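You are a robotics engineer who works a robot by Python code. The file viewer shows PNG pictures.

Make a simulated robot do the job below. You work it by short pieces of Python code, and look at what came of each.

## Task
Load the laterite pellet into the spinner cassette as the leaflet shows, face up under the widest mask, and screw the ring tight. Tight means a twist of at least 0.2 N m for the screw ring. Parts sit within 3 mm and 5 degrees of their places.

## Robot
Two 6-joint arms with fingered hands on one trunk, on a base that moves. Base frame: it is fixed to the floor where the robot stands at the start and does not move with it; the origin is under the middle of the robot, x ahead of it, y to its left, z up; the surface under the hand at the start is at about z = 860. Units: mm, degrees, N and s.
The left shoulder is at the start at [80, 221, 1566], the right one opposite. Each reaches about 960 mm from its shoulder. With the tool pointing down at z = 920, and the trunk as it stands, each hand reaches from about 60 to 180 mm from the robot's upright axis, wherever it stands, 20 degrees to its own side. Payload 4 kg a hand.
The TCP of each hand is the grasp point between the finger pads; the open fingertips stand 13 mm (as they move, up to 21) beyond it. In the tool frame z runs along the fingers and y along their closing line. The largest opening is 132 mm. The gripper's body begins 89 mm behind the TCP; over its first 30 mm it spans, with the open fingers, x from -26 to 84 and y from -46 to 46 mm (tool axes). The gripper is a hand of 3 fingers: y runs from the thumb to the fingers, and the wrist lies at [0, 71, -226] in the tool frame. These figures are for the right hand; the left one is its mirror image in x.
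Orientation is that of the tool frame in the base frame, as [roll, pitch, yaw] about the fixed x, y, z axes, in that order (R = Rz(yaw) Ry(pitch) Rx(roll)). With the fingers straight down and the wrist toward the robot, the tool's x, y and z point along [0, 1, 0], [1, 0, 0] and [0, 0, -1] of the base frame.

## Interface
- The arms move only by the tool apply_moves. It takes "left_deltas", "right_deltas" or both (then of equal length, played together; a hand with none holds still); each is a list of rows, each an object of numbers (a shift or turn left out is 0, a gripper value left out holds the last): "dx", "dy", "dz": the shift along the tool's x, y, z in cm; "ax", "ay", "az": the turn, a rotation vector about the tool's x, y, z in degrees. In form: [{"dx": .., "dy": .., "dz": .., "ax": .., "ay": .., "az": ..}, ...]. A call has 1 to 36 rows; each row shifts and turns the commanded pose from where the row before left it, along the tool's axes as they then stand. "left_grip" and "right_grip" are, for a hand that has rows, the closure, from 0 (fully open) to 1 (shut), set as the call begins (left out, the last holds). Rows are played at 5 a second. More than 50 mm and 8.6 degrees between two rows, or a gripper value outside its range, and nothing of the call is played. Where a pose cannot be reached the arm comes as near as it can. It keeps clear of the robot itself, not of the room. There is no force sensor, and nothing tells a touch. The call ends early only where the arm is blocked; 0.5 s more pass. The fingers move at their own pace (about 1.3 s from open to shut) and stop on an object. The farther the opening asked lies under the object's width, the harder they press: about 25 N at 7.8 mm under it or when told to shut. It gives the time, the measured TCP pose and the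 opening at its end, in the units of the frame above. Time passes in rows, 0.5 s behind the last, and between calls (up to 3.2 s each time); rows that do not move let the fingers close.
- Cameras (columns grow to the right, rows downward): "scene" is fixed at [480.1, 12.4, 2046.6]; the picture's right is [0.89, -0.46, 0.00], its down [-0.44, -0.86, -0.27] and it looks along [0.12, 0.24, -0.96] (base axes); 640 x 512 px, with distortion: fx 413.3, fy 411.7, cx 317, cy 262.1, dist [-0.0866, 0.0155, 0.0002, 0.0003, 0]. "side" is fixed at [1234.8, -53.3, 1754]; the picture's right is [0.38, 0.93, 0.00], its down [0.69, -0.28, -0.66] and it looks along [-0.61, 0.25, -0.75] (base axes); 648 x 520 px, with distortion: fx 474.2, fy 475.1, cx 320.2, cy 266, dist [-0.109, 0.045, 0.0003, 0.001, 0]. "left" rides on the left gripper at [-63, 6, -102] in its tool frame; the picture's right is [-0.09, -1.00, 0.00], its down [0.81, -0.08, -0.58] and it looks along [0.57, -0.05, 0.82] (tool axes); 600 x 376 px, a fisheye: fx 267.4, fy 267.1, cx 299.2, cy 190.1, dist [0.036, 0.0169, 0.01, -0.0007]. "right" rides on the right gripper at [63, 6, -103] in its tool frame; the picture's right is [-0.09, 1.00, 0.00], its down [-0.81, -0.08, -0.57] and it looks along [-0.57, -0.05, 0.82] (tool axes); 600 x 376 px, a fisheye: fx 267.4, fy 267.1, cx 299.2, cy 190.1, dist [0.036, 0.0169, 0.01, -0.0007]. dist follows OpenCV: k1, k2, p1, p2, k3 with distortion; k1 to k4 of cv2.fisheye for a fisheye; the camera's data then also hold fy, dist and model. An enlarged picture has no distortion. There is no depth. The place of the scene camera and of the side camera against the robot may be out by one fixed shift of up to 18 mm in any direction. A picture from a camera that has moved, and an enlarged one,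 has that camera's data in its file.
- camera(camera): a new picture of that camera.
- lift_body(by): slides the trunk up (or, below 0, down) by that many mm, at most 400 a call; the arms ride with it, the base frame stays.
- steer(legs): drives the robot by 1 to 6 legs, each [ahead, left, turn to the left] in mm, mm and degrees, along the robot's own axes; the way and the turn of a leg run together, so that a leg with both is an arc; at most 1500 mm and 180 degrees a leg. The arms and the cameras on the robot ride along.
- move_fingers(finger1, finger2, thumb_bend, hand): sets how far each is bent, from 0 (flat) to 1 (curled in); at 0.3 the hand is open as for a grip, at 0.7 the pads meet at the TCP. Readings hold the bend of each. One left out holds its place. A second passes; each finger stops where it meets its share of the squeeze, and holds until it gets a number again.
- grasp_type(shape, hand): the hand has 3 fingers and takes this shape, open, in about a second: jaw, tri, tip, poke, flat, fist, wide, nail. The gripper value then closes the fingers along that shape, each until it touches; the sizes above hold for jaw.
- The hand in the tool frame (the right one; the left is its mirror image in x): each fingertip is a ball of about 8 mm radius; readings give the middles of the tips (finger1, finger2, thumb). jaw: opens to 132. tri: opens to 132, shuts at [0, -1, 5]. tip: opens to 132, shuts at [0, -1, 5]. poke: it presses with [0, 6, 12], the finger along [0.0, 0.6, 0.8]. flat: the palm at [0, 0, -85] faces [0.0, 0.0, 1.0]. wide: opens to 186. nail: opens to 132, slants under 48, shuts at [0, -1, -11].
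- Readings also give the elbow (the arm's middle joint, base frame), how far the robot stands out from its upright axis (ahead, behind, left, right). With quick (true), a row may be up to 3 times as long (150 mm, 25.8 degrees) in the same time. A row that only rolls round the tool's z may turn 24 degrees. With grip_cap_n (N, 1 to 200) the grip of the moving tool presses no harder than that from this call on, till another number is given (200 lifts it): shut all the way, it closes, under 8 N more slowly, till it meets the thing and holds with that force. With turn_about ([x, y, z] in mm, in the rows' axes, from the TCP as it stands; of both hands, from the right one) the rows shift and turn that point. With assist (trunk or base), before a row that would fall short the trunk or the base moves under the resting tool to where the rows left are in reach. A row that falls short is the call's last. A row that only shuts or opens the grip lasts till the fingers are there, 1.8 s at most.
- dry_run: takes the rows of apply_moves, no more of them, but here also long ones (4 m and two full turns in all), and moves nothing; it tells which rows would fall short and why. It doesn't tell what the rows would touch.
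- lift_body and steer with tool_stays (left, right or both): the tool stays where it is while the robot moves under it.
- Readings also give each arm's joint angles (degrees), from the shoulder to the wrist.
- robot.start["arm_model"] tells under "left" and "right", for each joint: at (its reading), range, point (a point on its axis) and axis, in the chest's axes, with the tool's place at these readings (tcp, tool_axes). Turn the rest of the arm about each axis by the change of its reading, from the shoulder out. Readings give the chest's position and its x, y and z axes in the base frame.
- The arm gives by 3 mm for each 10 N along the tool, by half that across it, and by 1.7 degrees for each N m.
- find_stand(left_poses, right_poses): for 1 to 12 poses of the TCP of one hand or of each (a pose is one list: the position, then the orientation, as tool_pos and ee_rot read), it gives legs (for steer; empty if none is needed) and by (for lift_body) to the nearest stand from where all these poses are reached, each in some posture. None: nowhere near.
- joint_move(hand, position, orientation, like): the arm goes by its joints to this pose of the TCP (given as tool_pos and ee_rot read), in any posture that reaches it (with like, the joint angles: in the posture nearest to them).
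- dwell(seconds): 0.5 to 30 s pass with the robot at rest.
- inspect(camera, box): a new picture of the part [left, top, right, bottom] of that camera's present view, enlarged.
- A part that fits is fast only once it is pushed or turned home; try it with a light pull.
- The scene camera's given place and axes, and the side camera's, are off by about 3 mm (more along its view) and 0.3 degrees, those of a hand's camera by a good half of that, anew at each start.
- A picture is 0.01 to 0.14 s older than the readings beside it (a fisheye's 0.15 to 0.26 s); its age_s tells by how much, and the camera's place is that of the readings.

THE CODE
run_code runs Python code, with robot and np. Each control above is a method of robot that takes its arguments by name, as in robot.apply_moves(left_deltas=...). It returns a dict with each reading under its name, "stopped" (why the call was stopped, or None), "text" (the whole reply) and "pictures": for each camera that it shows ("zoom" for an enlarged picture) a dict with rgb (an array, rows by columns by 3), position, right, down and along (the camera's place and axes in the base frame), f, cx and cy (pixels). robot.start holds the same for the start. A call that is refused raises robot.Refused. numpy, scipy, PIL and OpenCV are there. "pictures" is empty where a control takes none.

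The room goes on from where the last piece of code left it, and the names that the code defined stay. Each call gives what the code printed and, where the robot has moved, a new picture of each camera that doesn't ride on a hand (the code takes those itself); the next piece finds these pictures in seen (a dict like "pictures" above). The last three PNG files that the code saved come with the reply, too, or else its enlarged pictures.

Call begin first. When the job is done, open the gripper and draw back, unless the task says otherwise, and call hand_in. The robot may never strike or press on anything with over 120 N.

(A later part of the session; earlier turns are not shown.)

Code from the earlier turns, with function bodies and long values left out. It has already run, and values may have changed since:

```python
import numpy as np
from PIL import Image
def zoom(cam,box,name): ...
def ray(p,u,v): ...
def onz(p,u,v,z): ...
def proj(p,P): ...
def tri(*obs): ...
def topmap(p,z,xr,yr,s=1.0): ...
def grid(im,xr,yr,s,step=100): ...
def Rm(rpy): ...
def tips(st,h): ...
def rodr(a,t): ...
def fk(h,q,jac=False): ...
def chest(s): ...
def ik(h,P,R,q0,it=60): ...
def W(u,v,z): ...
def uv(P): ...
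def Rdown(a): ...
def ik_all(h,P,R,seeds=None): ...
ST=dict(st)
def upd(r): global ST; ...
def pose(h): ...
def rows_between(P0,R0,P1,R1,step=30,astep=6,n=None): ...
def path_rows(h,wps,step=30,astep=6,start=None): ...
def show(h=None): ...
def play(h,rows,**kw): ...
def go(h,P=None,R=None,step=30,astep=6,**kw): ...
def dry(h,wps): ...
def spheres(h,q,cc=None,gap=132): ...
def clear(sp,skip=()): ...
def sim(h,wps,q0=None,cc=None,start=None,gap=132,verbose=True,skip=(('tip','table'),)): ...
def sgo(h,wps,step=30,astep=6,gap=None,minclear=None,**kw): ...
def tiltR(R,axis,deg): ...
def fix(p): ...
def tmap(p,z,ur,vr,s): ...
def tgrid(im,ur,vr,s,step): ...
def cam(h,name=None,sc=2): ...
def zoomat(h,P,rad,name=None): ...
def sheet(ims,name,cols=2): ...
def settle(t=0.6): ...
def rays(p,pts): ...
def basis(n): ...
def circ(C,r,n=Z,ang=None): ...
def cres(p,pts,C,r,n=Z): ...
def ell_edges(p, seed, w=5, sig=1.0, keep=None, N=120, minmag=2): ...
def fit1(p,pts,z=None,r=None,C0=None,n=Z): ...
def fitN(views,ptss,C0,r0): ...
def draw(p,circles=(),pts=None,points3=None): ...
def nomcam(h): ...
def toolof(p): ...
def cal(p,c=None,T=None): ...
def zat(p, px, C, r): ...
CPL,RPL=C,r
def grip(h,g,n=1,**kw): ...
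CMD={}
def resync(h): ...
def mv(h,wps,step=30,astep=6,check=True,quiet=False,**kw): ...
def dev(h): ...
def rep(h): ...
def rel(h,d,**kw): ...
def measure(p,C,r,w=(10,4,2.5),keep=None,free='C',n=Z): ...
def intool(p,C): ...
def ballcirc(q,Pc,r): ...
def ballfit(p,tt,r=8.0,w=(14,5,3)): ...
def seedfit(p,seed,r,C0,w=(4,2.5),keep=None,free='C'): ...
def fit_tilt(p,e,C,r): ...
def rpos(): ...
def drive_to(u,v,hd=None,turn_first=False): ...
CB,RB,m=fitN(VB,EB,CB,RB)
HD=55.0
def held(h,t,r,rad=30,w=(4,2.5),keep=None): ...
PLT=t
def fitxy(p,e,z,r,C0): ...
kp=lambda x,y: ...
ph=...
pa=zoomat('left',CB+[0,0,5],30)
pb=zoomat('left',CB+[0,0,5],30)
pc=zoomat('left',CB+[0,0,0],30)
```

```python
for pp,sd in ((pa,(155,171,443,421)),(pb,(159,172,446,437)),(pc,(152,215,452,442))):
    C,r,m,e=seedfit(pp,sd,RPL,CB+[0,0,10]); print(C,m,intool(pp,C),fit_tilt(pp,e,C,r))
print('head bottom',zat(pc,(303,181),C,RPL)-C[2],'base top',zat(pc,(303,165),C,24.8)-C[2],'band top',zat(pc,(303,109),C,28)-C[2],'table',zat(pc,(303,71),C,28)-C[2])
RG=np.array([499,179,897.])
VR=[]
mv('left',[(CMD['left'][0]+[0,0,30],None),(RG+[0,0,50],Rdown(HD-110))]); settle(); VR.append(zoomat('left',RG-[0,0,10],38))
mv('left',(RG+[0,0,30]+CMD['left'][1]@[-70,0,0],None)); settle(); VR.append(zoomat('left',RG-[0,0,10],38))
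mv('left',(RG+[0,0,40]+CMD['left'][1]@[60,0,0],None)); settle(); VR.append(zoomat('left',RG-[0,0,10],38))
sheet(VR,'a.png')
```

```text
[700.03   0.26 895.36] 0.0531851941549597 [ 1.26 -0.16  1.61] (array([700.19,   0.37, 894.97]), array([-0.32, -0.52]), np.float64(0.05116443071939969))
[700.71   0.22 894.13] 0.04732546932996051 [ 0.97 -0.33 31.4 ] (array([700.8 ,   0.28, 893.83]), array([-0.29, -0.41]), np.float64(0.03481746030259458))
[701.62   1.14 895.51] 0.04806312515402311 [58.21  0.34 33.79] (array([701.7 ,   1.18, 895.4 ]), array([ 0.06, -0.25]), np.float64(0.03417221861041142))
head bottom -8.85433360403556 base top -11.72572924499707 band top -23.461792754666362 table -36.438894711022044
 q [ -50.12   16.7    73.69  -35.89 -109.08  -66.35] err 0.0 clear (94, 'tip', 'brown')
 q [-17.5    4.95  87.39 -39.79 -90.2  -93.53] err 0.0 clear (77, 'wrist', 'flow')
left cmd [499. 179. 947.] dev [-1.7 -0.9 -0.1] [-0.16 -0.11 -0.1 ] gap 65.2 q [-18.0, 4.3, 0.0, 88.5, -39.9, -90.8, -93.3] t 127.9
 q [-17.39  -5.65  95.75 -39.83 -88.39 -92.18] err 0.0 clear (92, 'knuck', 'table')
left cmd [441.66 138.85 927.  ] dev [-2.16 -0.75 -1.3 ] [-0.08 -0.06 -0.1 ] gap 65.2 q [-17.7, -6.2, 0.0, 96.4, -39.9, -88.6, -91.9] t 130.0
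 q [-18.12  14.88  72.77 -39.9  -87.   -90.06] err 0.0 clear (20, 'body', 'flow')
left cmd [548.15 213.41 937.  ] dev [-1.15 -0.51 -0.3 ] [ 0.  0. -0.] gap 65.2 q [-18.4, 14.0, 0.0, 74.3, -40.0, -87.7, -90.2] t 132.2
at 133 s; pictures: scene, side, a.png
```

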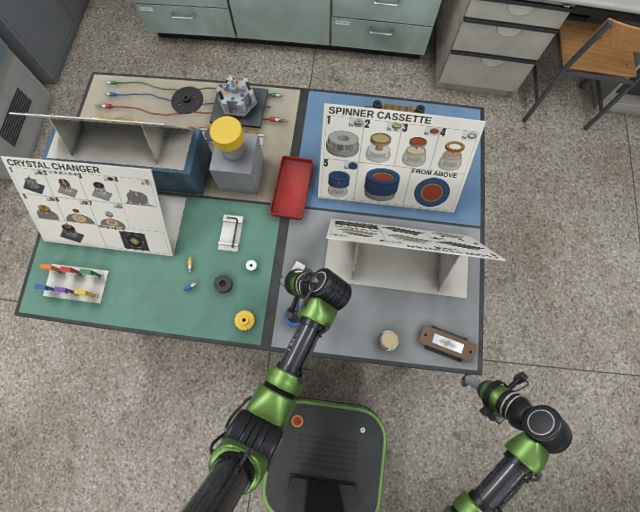

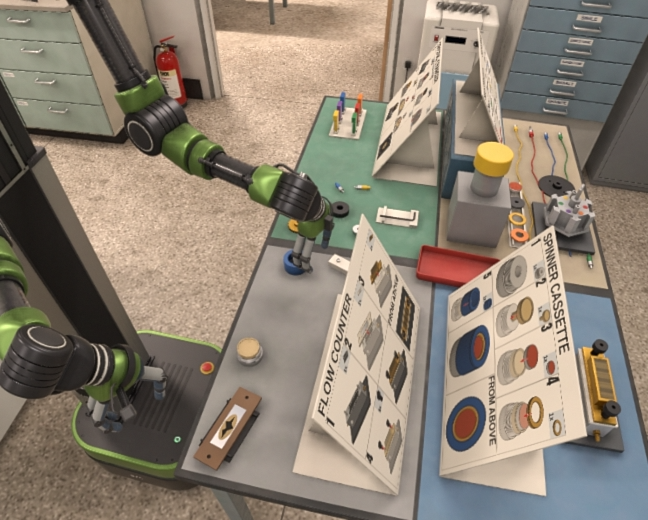

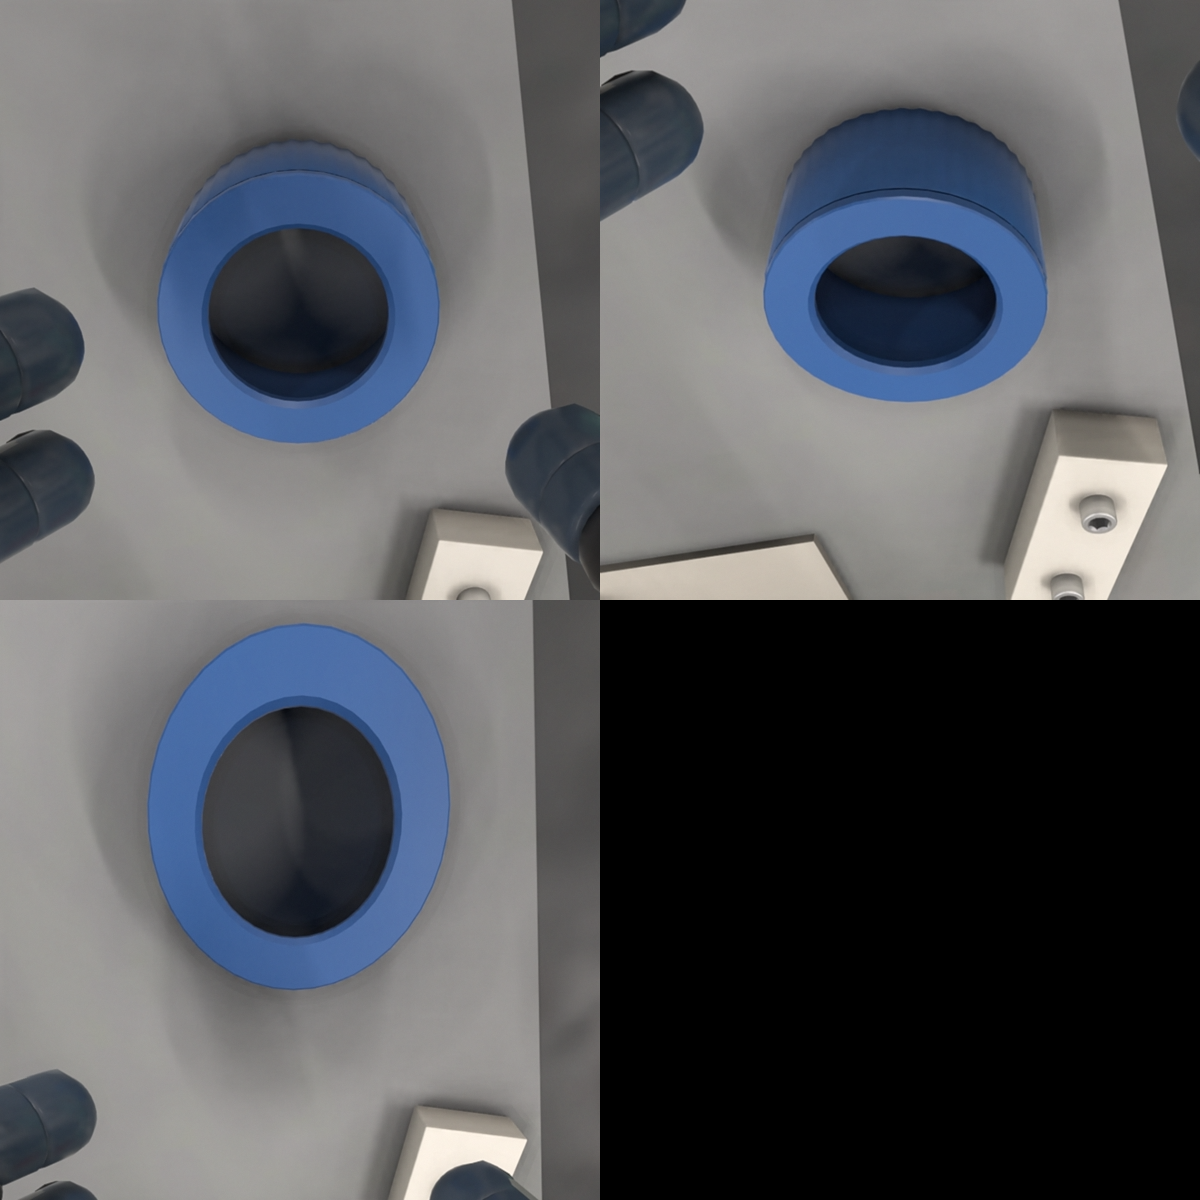

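```python
seeds=[(158,171,439,443),(164,196,447,402),(148,24,450,390)]
ER=[]
for p,s in zip(VR,seeds):
    C,r,m,e=seedfit(p,s,30,RG,free='r',w=(6,3,2)); ER.append(e); print(C,r,m,len(e))
CR_,RR,m=fitN(VR,ER,C,r); print(CR_,RR,m)
Cs=[fit1(p,e,r=RR,C0=CR_)[0] for p,e in zip(VR,ER)]; print(np.array(Cs))
print('chamfer',seedfit(VR[0],(201,225,395,409),20,Cs[0],free='r')[:3])
print('hole',seedfit(VR[0],(209,228,388,401),20,Cs[0]-[0,0,1.5],free='r')[:3])
for rr in (30,30.5,31): print(rr,'bottom',zat(VR[1],(305,108),Cs[1],rr)-Cs[1][2], zat(VR[0],(298,140),Cs[0],rr)-Cs[0][2])
sheet([draw(p,[(c,RR),(c-[0,0,35],RR+0.7)],e) for p,e,c in zip(VR[:2],ER,Cs)],'a.png')
mv('left',[(W(300,400,985),None),(W(270,270,990),Rdown(HD-110))])
mv('right',[(W(660,270,990),Rdown(HD-110))])
print(ST['stands out'])
```

```text
[496.95 177.18 897.  ] 28.79434492719096 0.047354101730171294 115
[495.25 176.74 897.  ] 28.45524116113926 0.040923088384957396 111
[498.3  179.59 897.  ] 28.845494953719548 0.045076814951329425 117
[498.3  179.12 893.  ] 29.406009167211863 0.2686929351900851
[[497.93 178.01 893.78]
 [498.67 179.36 892.64]
 [498.28 179.73 894.24]]
chamfer (array([498.18, 178.23, 893.78]), np.float64(20.167730428887523), np.float64(0.03837486185124206))
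hole (array([498.24, 178.29, 892.28]), np.float64(18.962532936274528), np.float64(0.04665322314397713))
30 bottom -30.409971555355014 -26.803847668945878
30.5 bottom -29.609061974364636 -23.963087345860345
31 bottom -28.808234048352233 -21.1223270609388
 q [-17.25   0.1   99.54 -40.04 -95.61 -98.39] err 0.0 clear (43, 'body', 'flow')
 q [-19.95 -20.26 119.09 -40.19 -96.71 -95.82] err 0.0 clear (137, 'body', 'flow')
left cmd [374.95  72.2  990.  ] dev [-2.45 -1.7   0.6 ] [ 0.03 -0.22  0.1 ] gap 65.2 q [-20.5, -20.9, 0.0, 119.6, -40.3, -96.9, -95.2] t 135.2
 q [  7.76 -21.07 119.31  38.81 -88.64 104.81] err 0.0 clear (108, 'tip', 'brown')
right cmd [ 697.89 -146.45  990.  ] dev [-1.39  1.05  3.3 ] [-0.13 -0.34  0.1 ] gap 67.4 q [8.0, -21.8, 0.0, 120.7, 38.6, -89.2, 104.7] t 136.7
[427.0, 290.0, 320.0, 314.0]
at 137 s; pictures: scene, side, a.png
```

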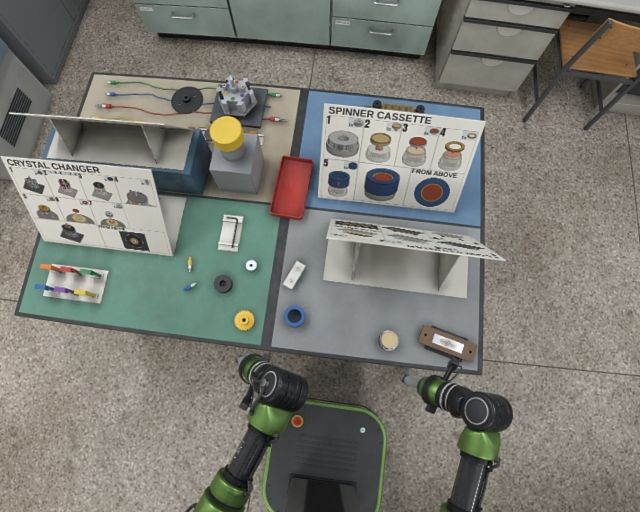

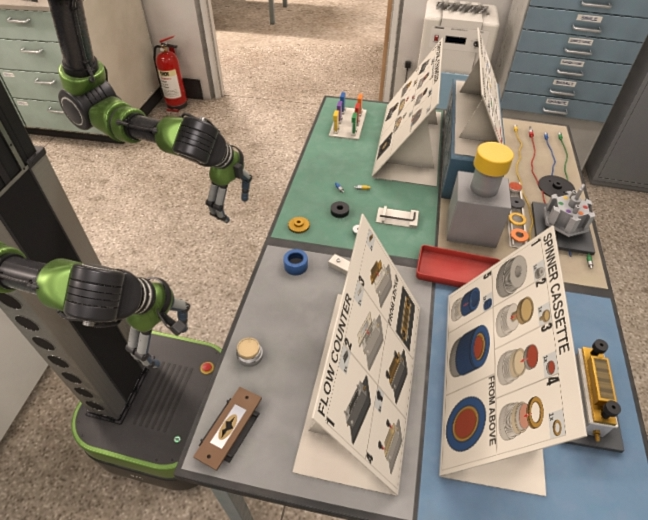

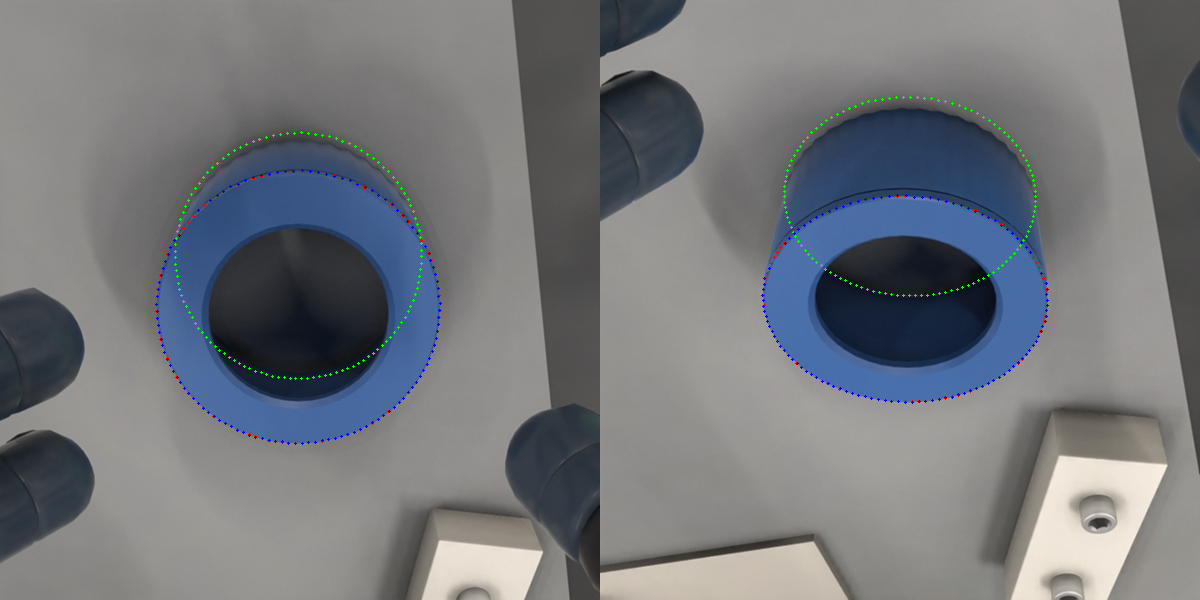

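```python
drive_to(1360,-140)
drive_to(1380,500,145.9)
pl=cam('left');pr=cam('right'); sheet([pl,pr],'a.png')
```

```text
robot uv [1355.39 -132.25] heading 55.1 stands out [427.0, 290.0, 320.0, 314.0] t 142.6
robot uv [1377.24  501.33] heading 147.6 stands out [427.0, 290.0, 320.0, 315.0] t 151.1
at 151 s; pictures: scene, side, a.png
```

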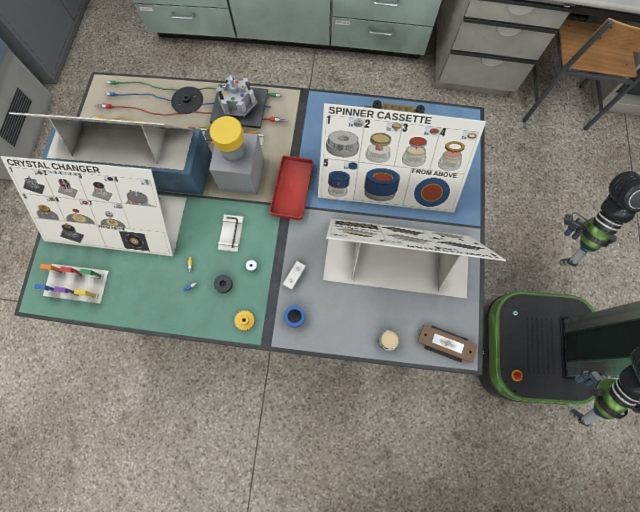

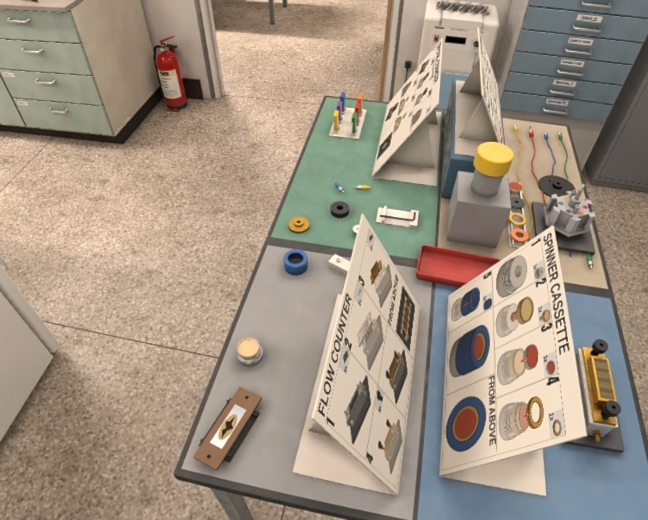

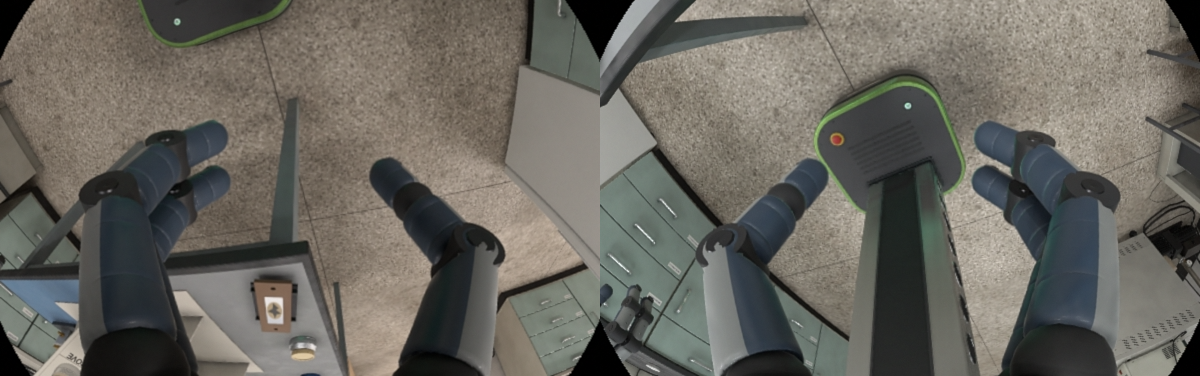

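```python
drive_to(1300,1200,145.9)
pl=cam('left');pr=cam('right')
ur=(-500,2500);vr=(300,2600)
sheet([tgrid(tmap(p,0,ur,vr,0.25),ur,vr,0.25,250) for p in (pl,pr)],'a.png',1)
```

```text
robot uv [1298.35 1191.83] heading 146.0 stands out [427.0, 290.0, 320.0, 315.0] t 156.3
at 156 s; pictures: scene, side, a.png
```

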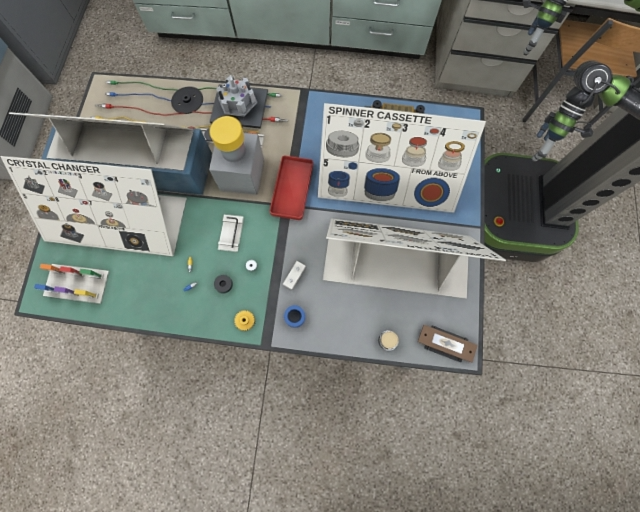

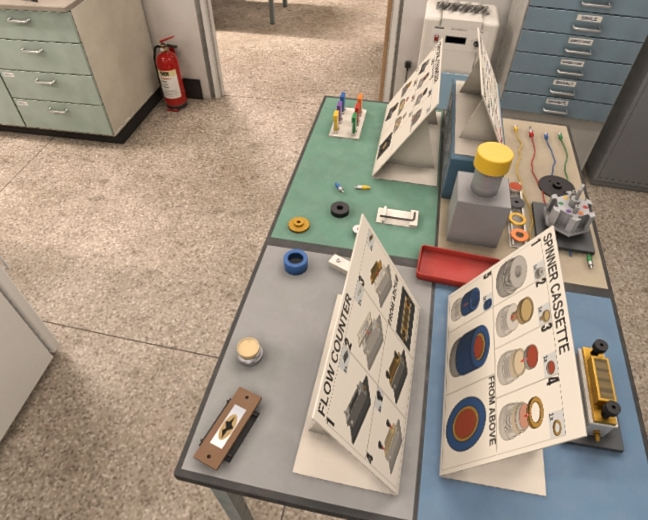

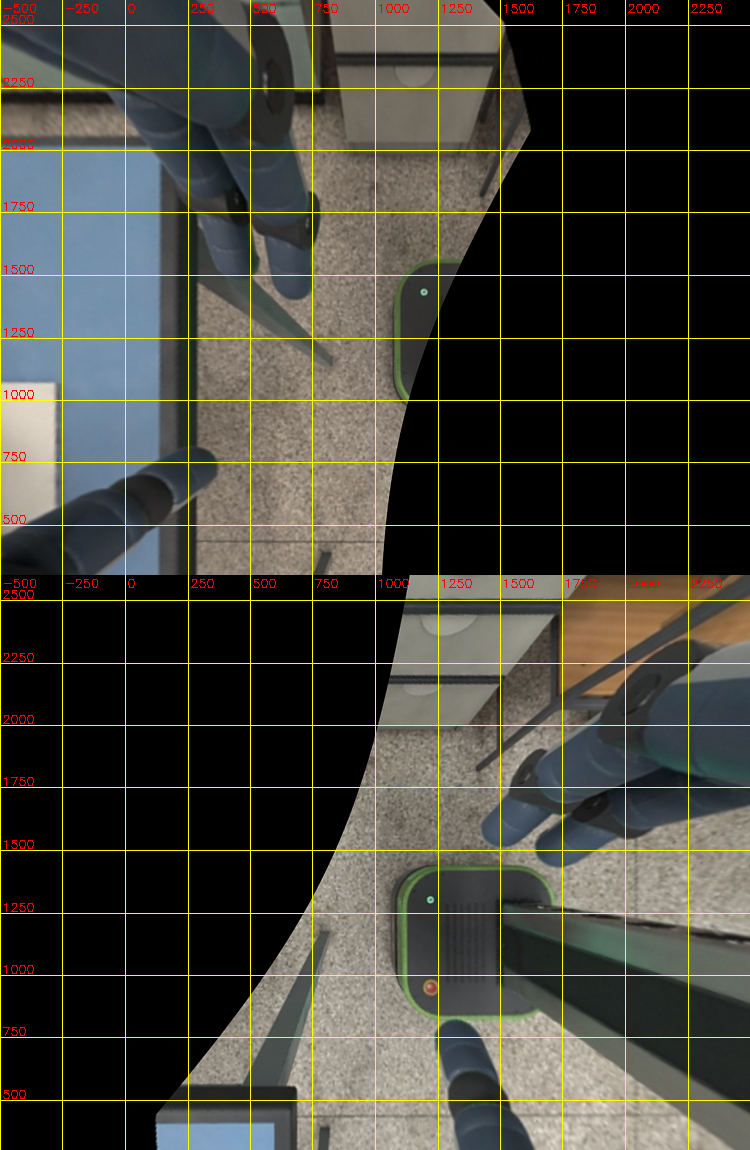

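```python
drive_to(1220,1450)
drive_to(950,1580)
drive_to(450,1680,235.9)
pl=cam('left');pr=cam('right'); sheet([pl,pr],'a.png')
```

```text
robot uv [1225.28 1453.69] heading 146.3 stands out [427.0, 290.0, 320.0, 315.0] t 159.7
robot uv [ 946.44 1575.14] heading 146.6 stands out [427.0, 290.0, 320.0, 315.0] t 163.1
robot uv [ 440.97 1682.28] heading -121.5 stands out [427.0, 290.0, 320.0, 315.0] t 170.8
at 171 s; pictures: scene, side, a.png
```

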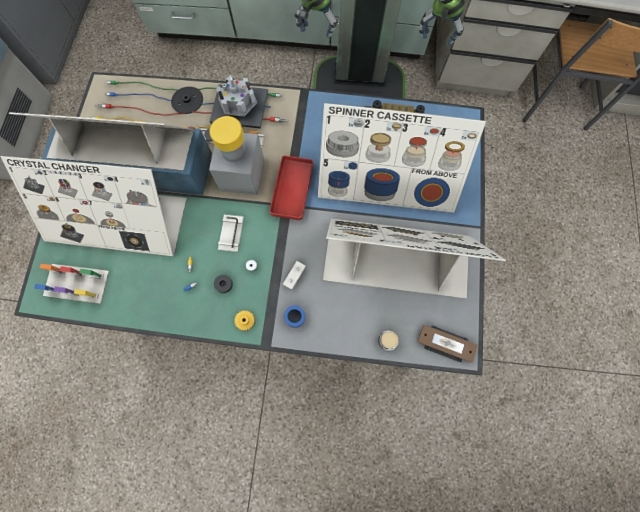

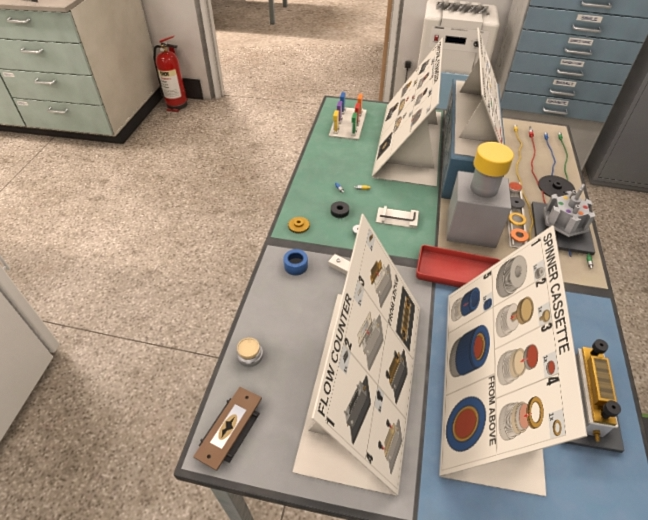

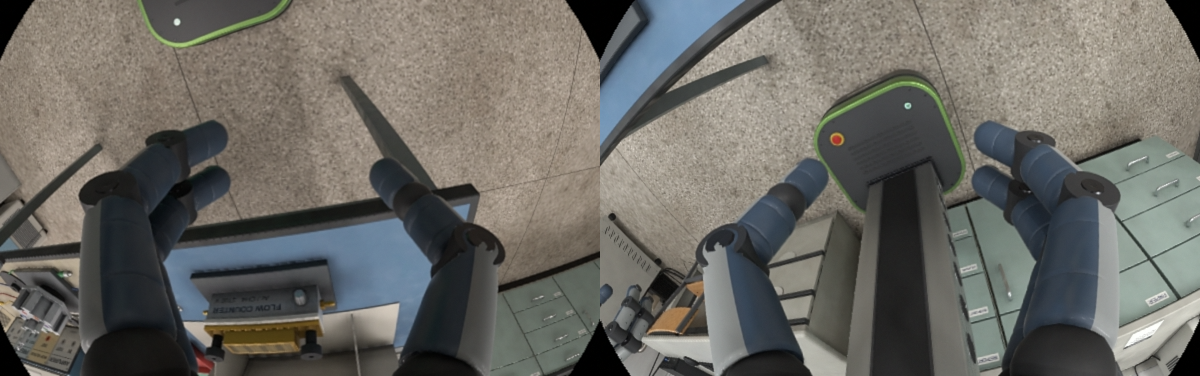

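```python
drive_to(-60,1660,235.9)
HD=rpos()[1]
mv('left',[(W(0,1290,1060),Rdown(HD-115))]); settle()
pl=cam('left','a.png')
f1=zoomat('left',W(0,1000,930),160,'b.png')
```

```text
robot uv [ -66.13 1655.71] heading -124.0 stands out [427.0, 290.0, 320.0, 315.0] t 175.2
 q [ -39.79   -4.24  116.61  -43.73 -115.    -94.14] err 7.0 clear (89, 'tip', 'changer')
Traceback (most recent call last):
  File "code38", line 3, in <module>
    mv('left',[(W(0,1290,1060),Rdown(HD-115))]); settle()
    ~~^^^^^^^^^^^^^^^^^^^^^^^^^^^^^^^^^^^^^^^^^
  File "code19", line 12, in mv
    if not ok: raise RuntimeError('path not reachable')
               ^^^^^^^^^^^^^^^^^^^^^^^^^^^^^^^^^^^^^^^^
RuntimeError: path not reachable
at 175 s; pictures: scene, side
```

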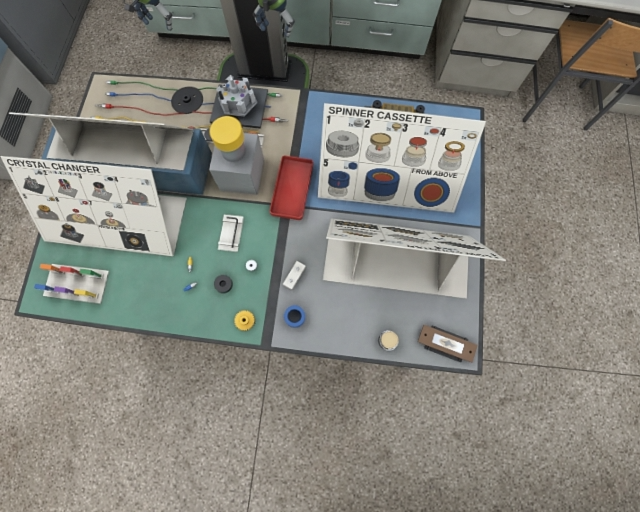

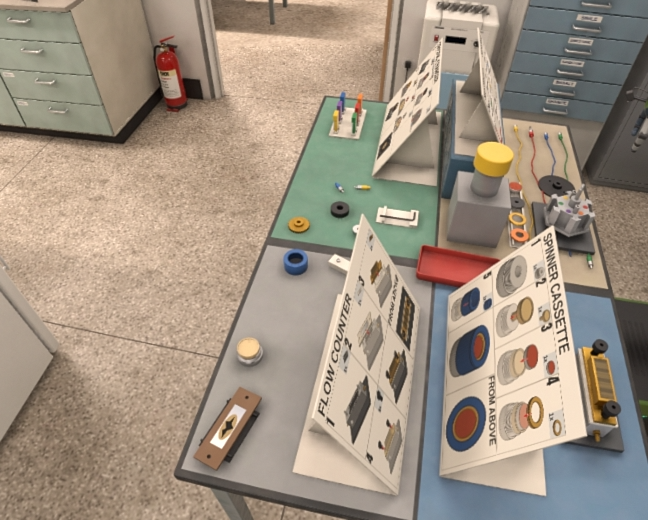

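```python
mv('left',[(W(-20,1290,1020),Rdown(HD-170)),(W(-110,1230,1080),Rdown(HD-170))]); settle()
pl=cam('left','a.png')
f1=zoomat('left',W(0,1000,930),160,'b.png')
```

```text
q [ -40.01  -13.44  118.44  -29.98  -78.45 -131.01] err 0.0 clear (61, 'tip', 'changer')
 q [ -44.44    4.69  110.1   -31.34  -89.   -132.41] err 0.0 clear (43, 'tip', 'changer')
left cmd [ 598.5  1080.18 1080.  ] dev [-0.3   0.62 -0.5 ] [ 0.19 -0.3  -0.1 ] gap 65.2 q [-45.1, 4.5, 0.0, 110.6, -31.6, -89.6, -132.4] t 179.0
at 180 s; pictures: scene, side, a.png, b.png
```

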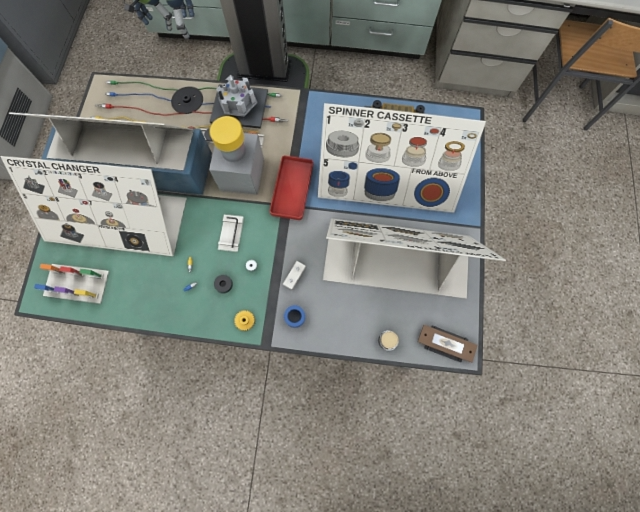

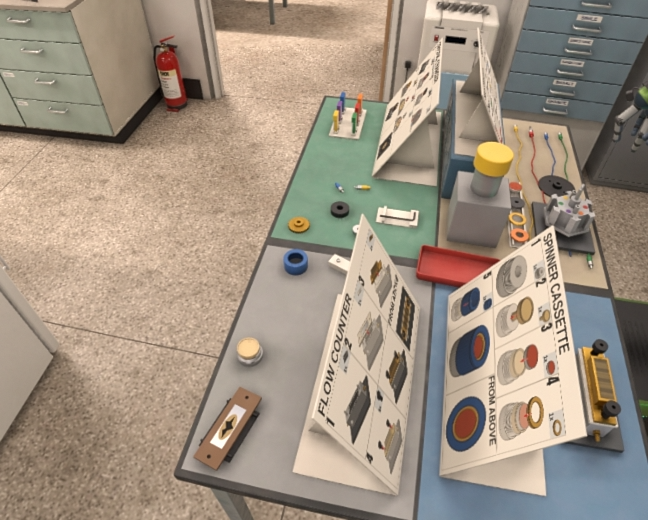

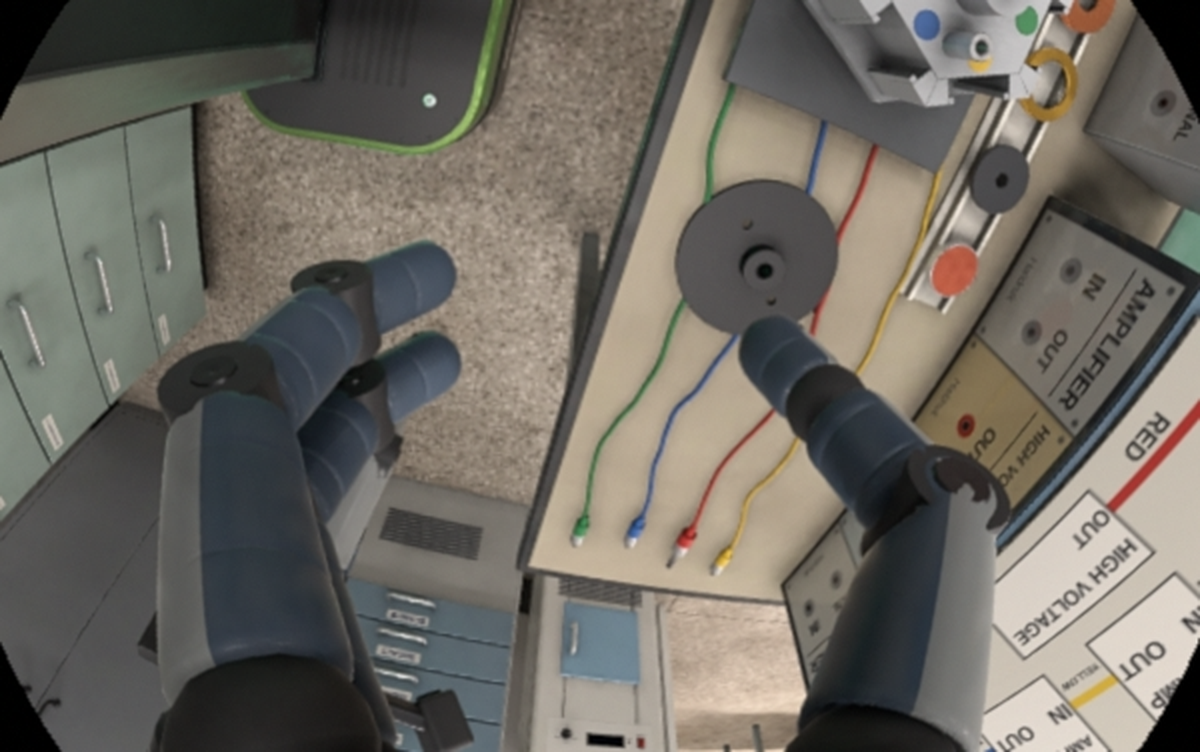

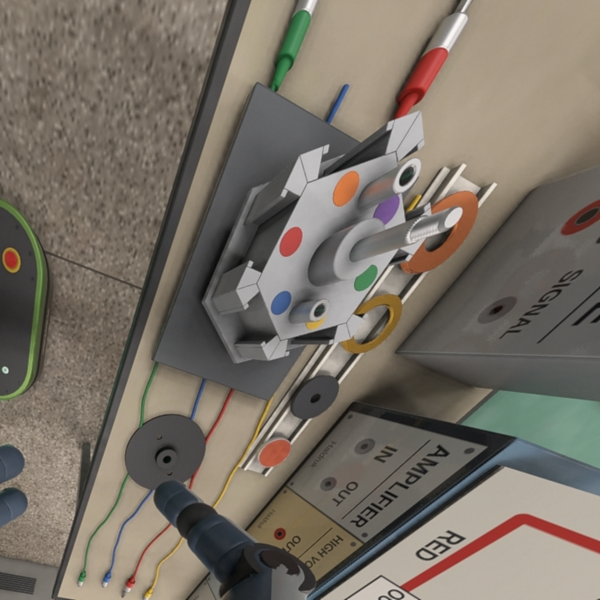

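```python
mv('right',[(W(-400,1340,1000),Rdown(HD-130))])
drive_to(0,1510)
HD=rpos()[1]
mv('left',[(W(-40,1020,1080),Rdown(55.9+10))]); settle()
pl=cam('left','a.png')
f2=zoomat('left',W(0,990,900),130,'b.png')
```

```text
q [ 40.3  -19.19 120.12  40.37 -98.52  96.88] err 0.0 clear (189, 'knuck', 'table')
right cmd [ 420.03 1333.86 1000.  ] dev [-2.03  1.74 -1.3 ] [ 0.15 -0.16  0.  ] gap 67.5 q [41.7, -19.3, 0.0, 120.0, 40.6, -99.3, 95.7] t 181.2
robot uv [  -2.99 1511.63] heading -123.8 stands out [503.0, 290.0, 321.0, 458.0] t 184.3
 q [ -38.23   11.25  101.89  -28.47  -84.6  -136.67] err 0.0 clear (41, 'knuck', 'blueleaf')
left cmd [ 538.73  867.05 1080.  ] dev [-0.53  0.15  0.4 ] [-0.17 -0.14 -0.1 ] gap 65.2 q [-38.9, 10.8, 0.0, 102.9, -29.0, -85.4, -136.4] t 185.4
at 186 s; pictures: scene, side, a.png, b.png
```

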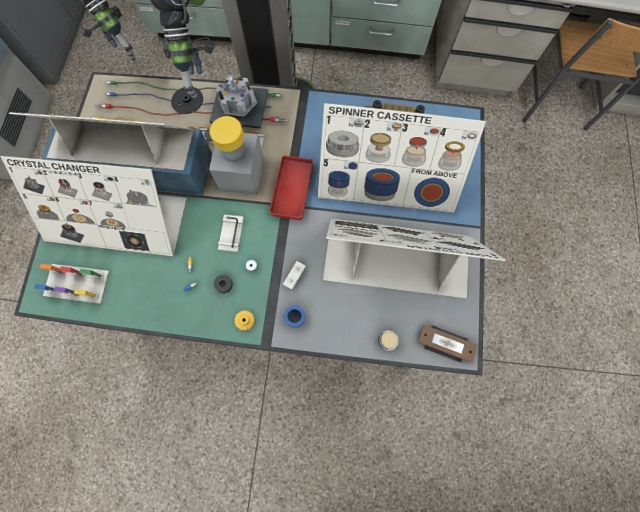

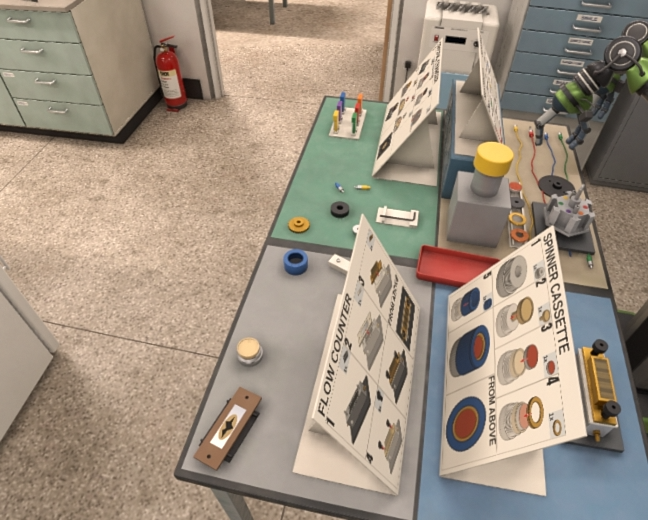

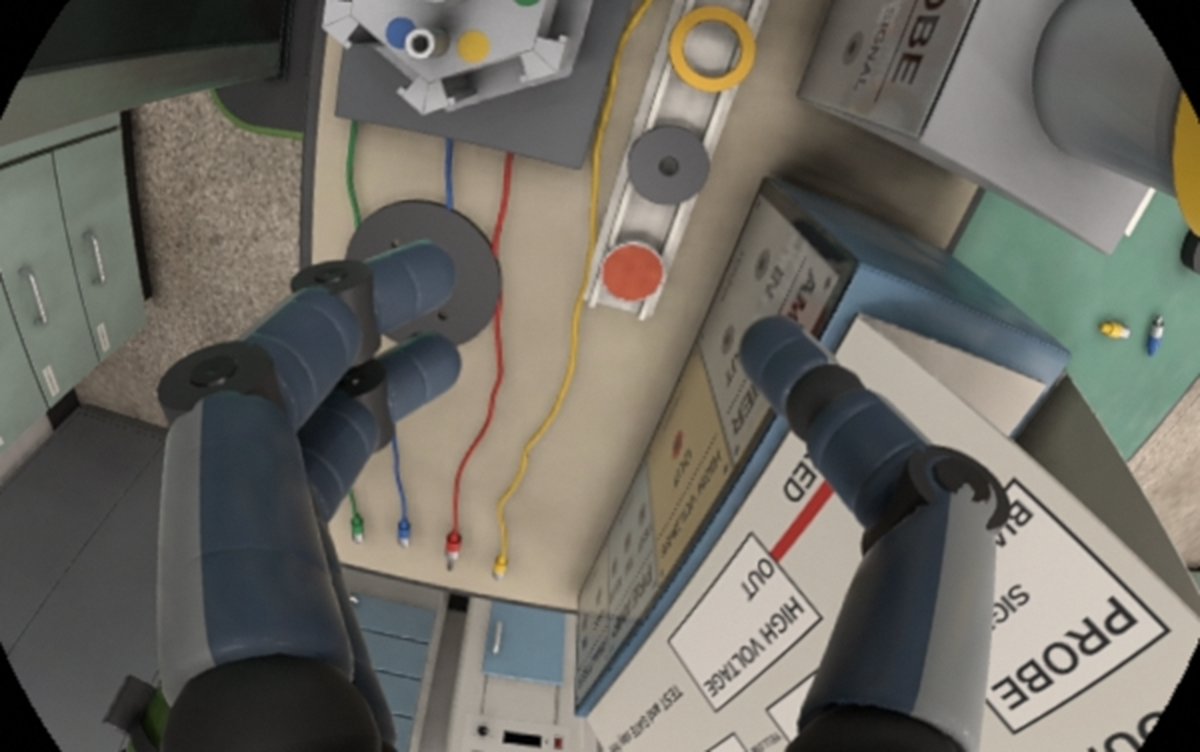

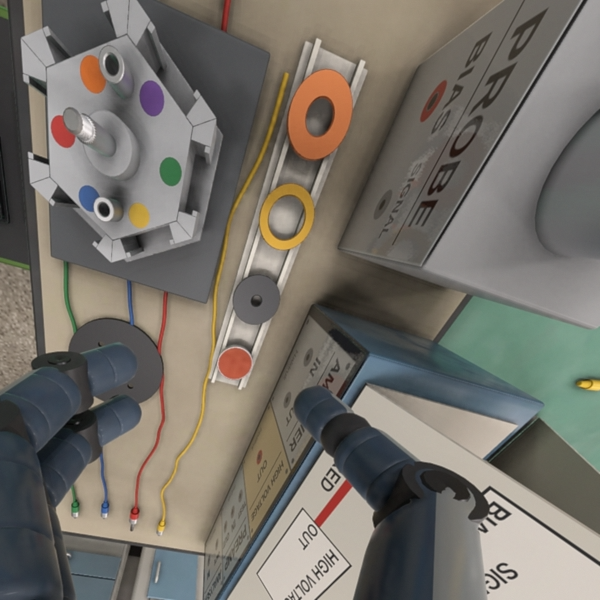

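```python
mv('left',[(W(60,1010,1070),Rdown(55.9+5))]); settle()
f3=zoomat('left',W(25,1000,920),110,'a.png')
mv('left',[(W(0,1040,1075),None),(W(-40,1075,1070),Rdown(55.9+5))]); settle()
f4=zoomat('left',W(-10,1000,920),110,'b.png')
for n,f in (('a',f3),('b',f4),('c',f2)): Image.fromarray(f['rgb']).resize((1200,1200),Image.LANCZOS).save(n+'.png')
```

```text
q [ -25.05    3.57  109.79  -18.89  -78.02 -152.21] err 0.0 clear (44, 'tip', 'changer')
left cmd [ 615.93  802.7  1070.  ] dev [2.37 1.   0.5 ] [ 0.22 -0.01 -0.  ] gap 65.2 q [-25.6, 3.2, 0.0, 110.6, -19.2, -78.6, -151.9] t 187.4
 q [ -34.95    4.56  109.59  -24.32  -82.11 -143.96] err 0.0 clear (47, 'tip', 'changer')
 q [ -42.68    3.97  109.45  -28.22  -84.59 -137.25] err 0.0 clear (44, 'tip', 'changer')
left cmd [ 569.56  912.59 1070.  ] dev [-0.66  0.61 -0.5 ] [-0.1  -0.17  0.1 ] gap 65.2 q [-43.2, 3.8, 0.0, 109.7, -28.6, -85.0, -136.9] t 189.5
at 190 s; pictures: scene, side, a.png, b.png, c.png
```

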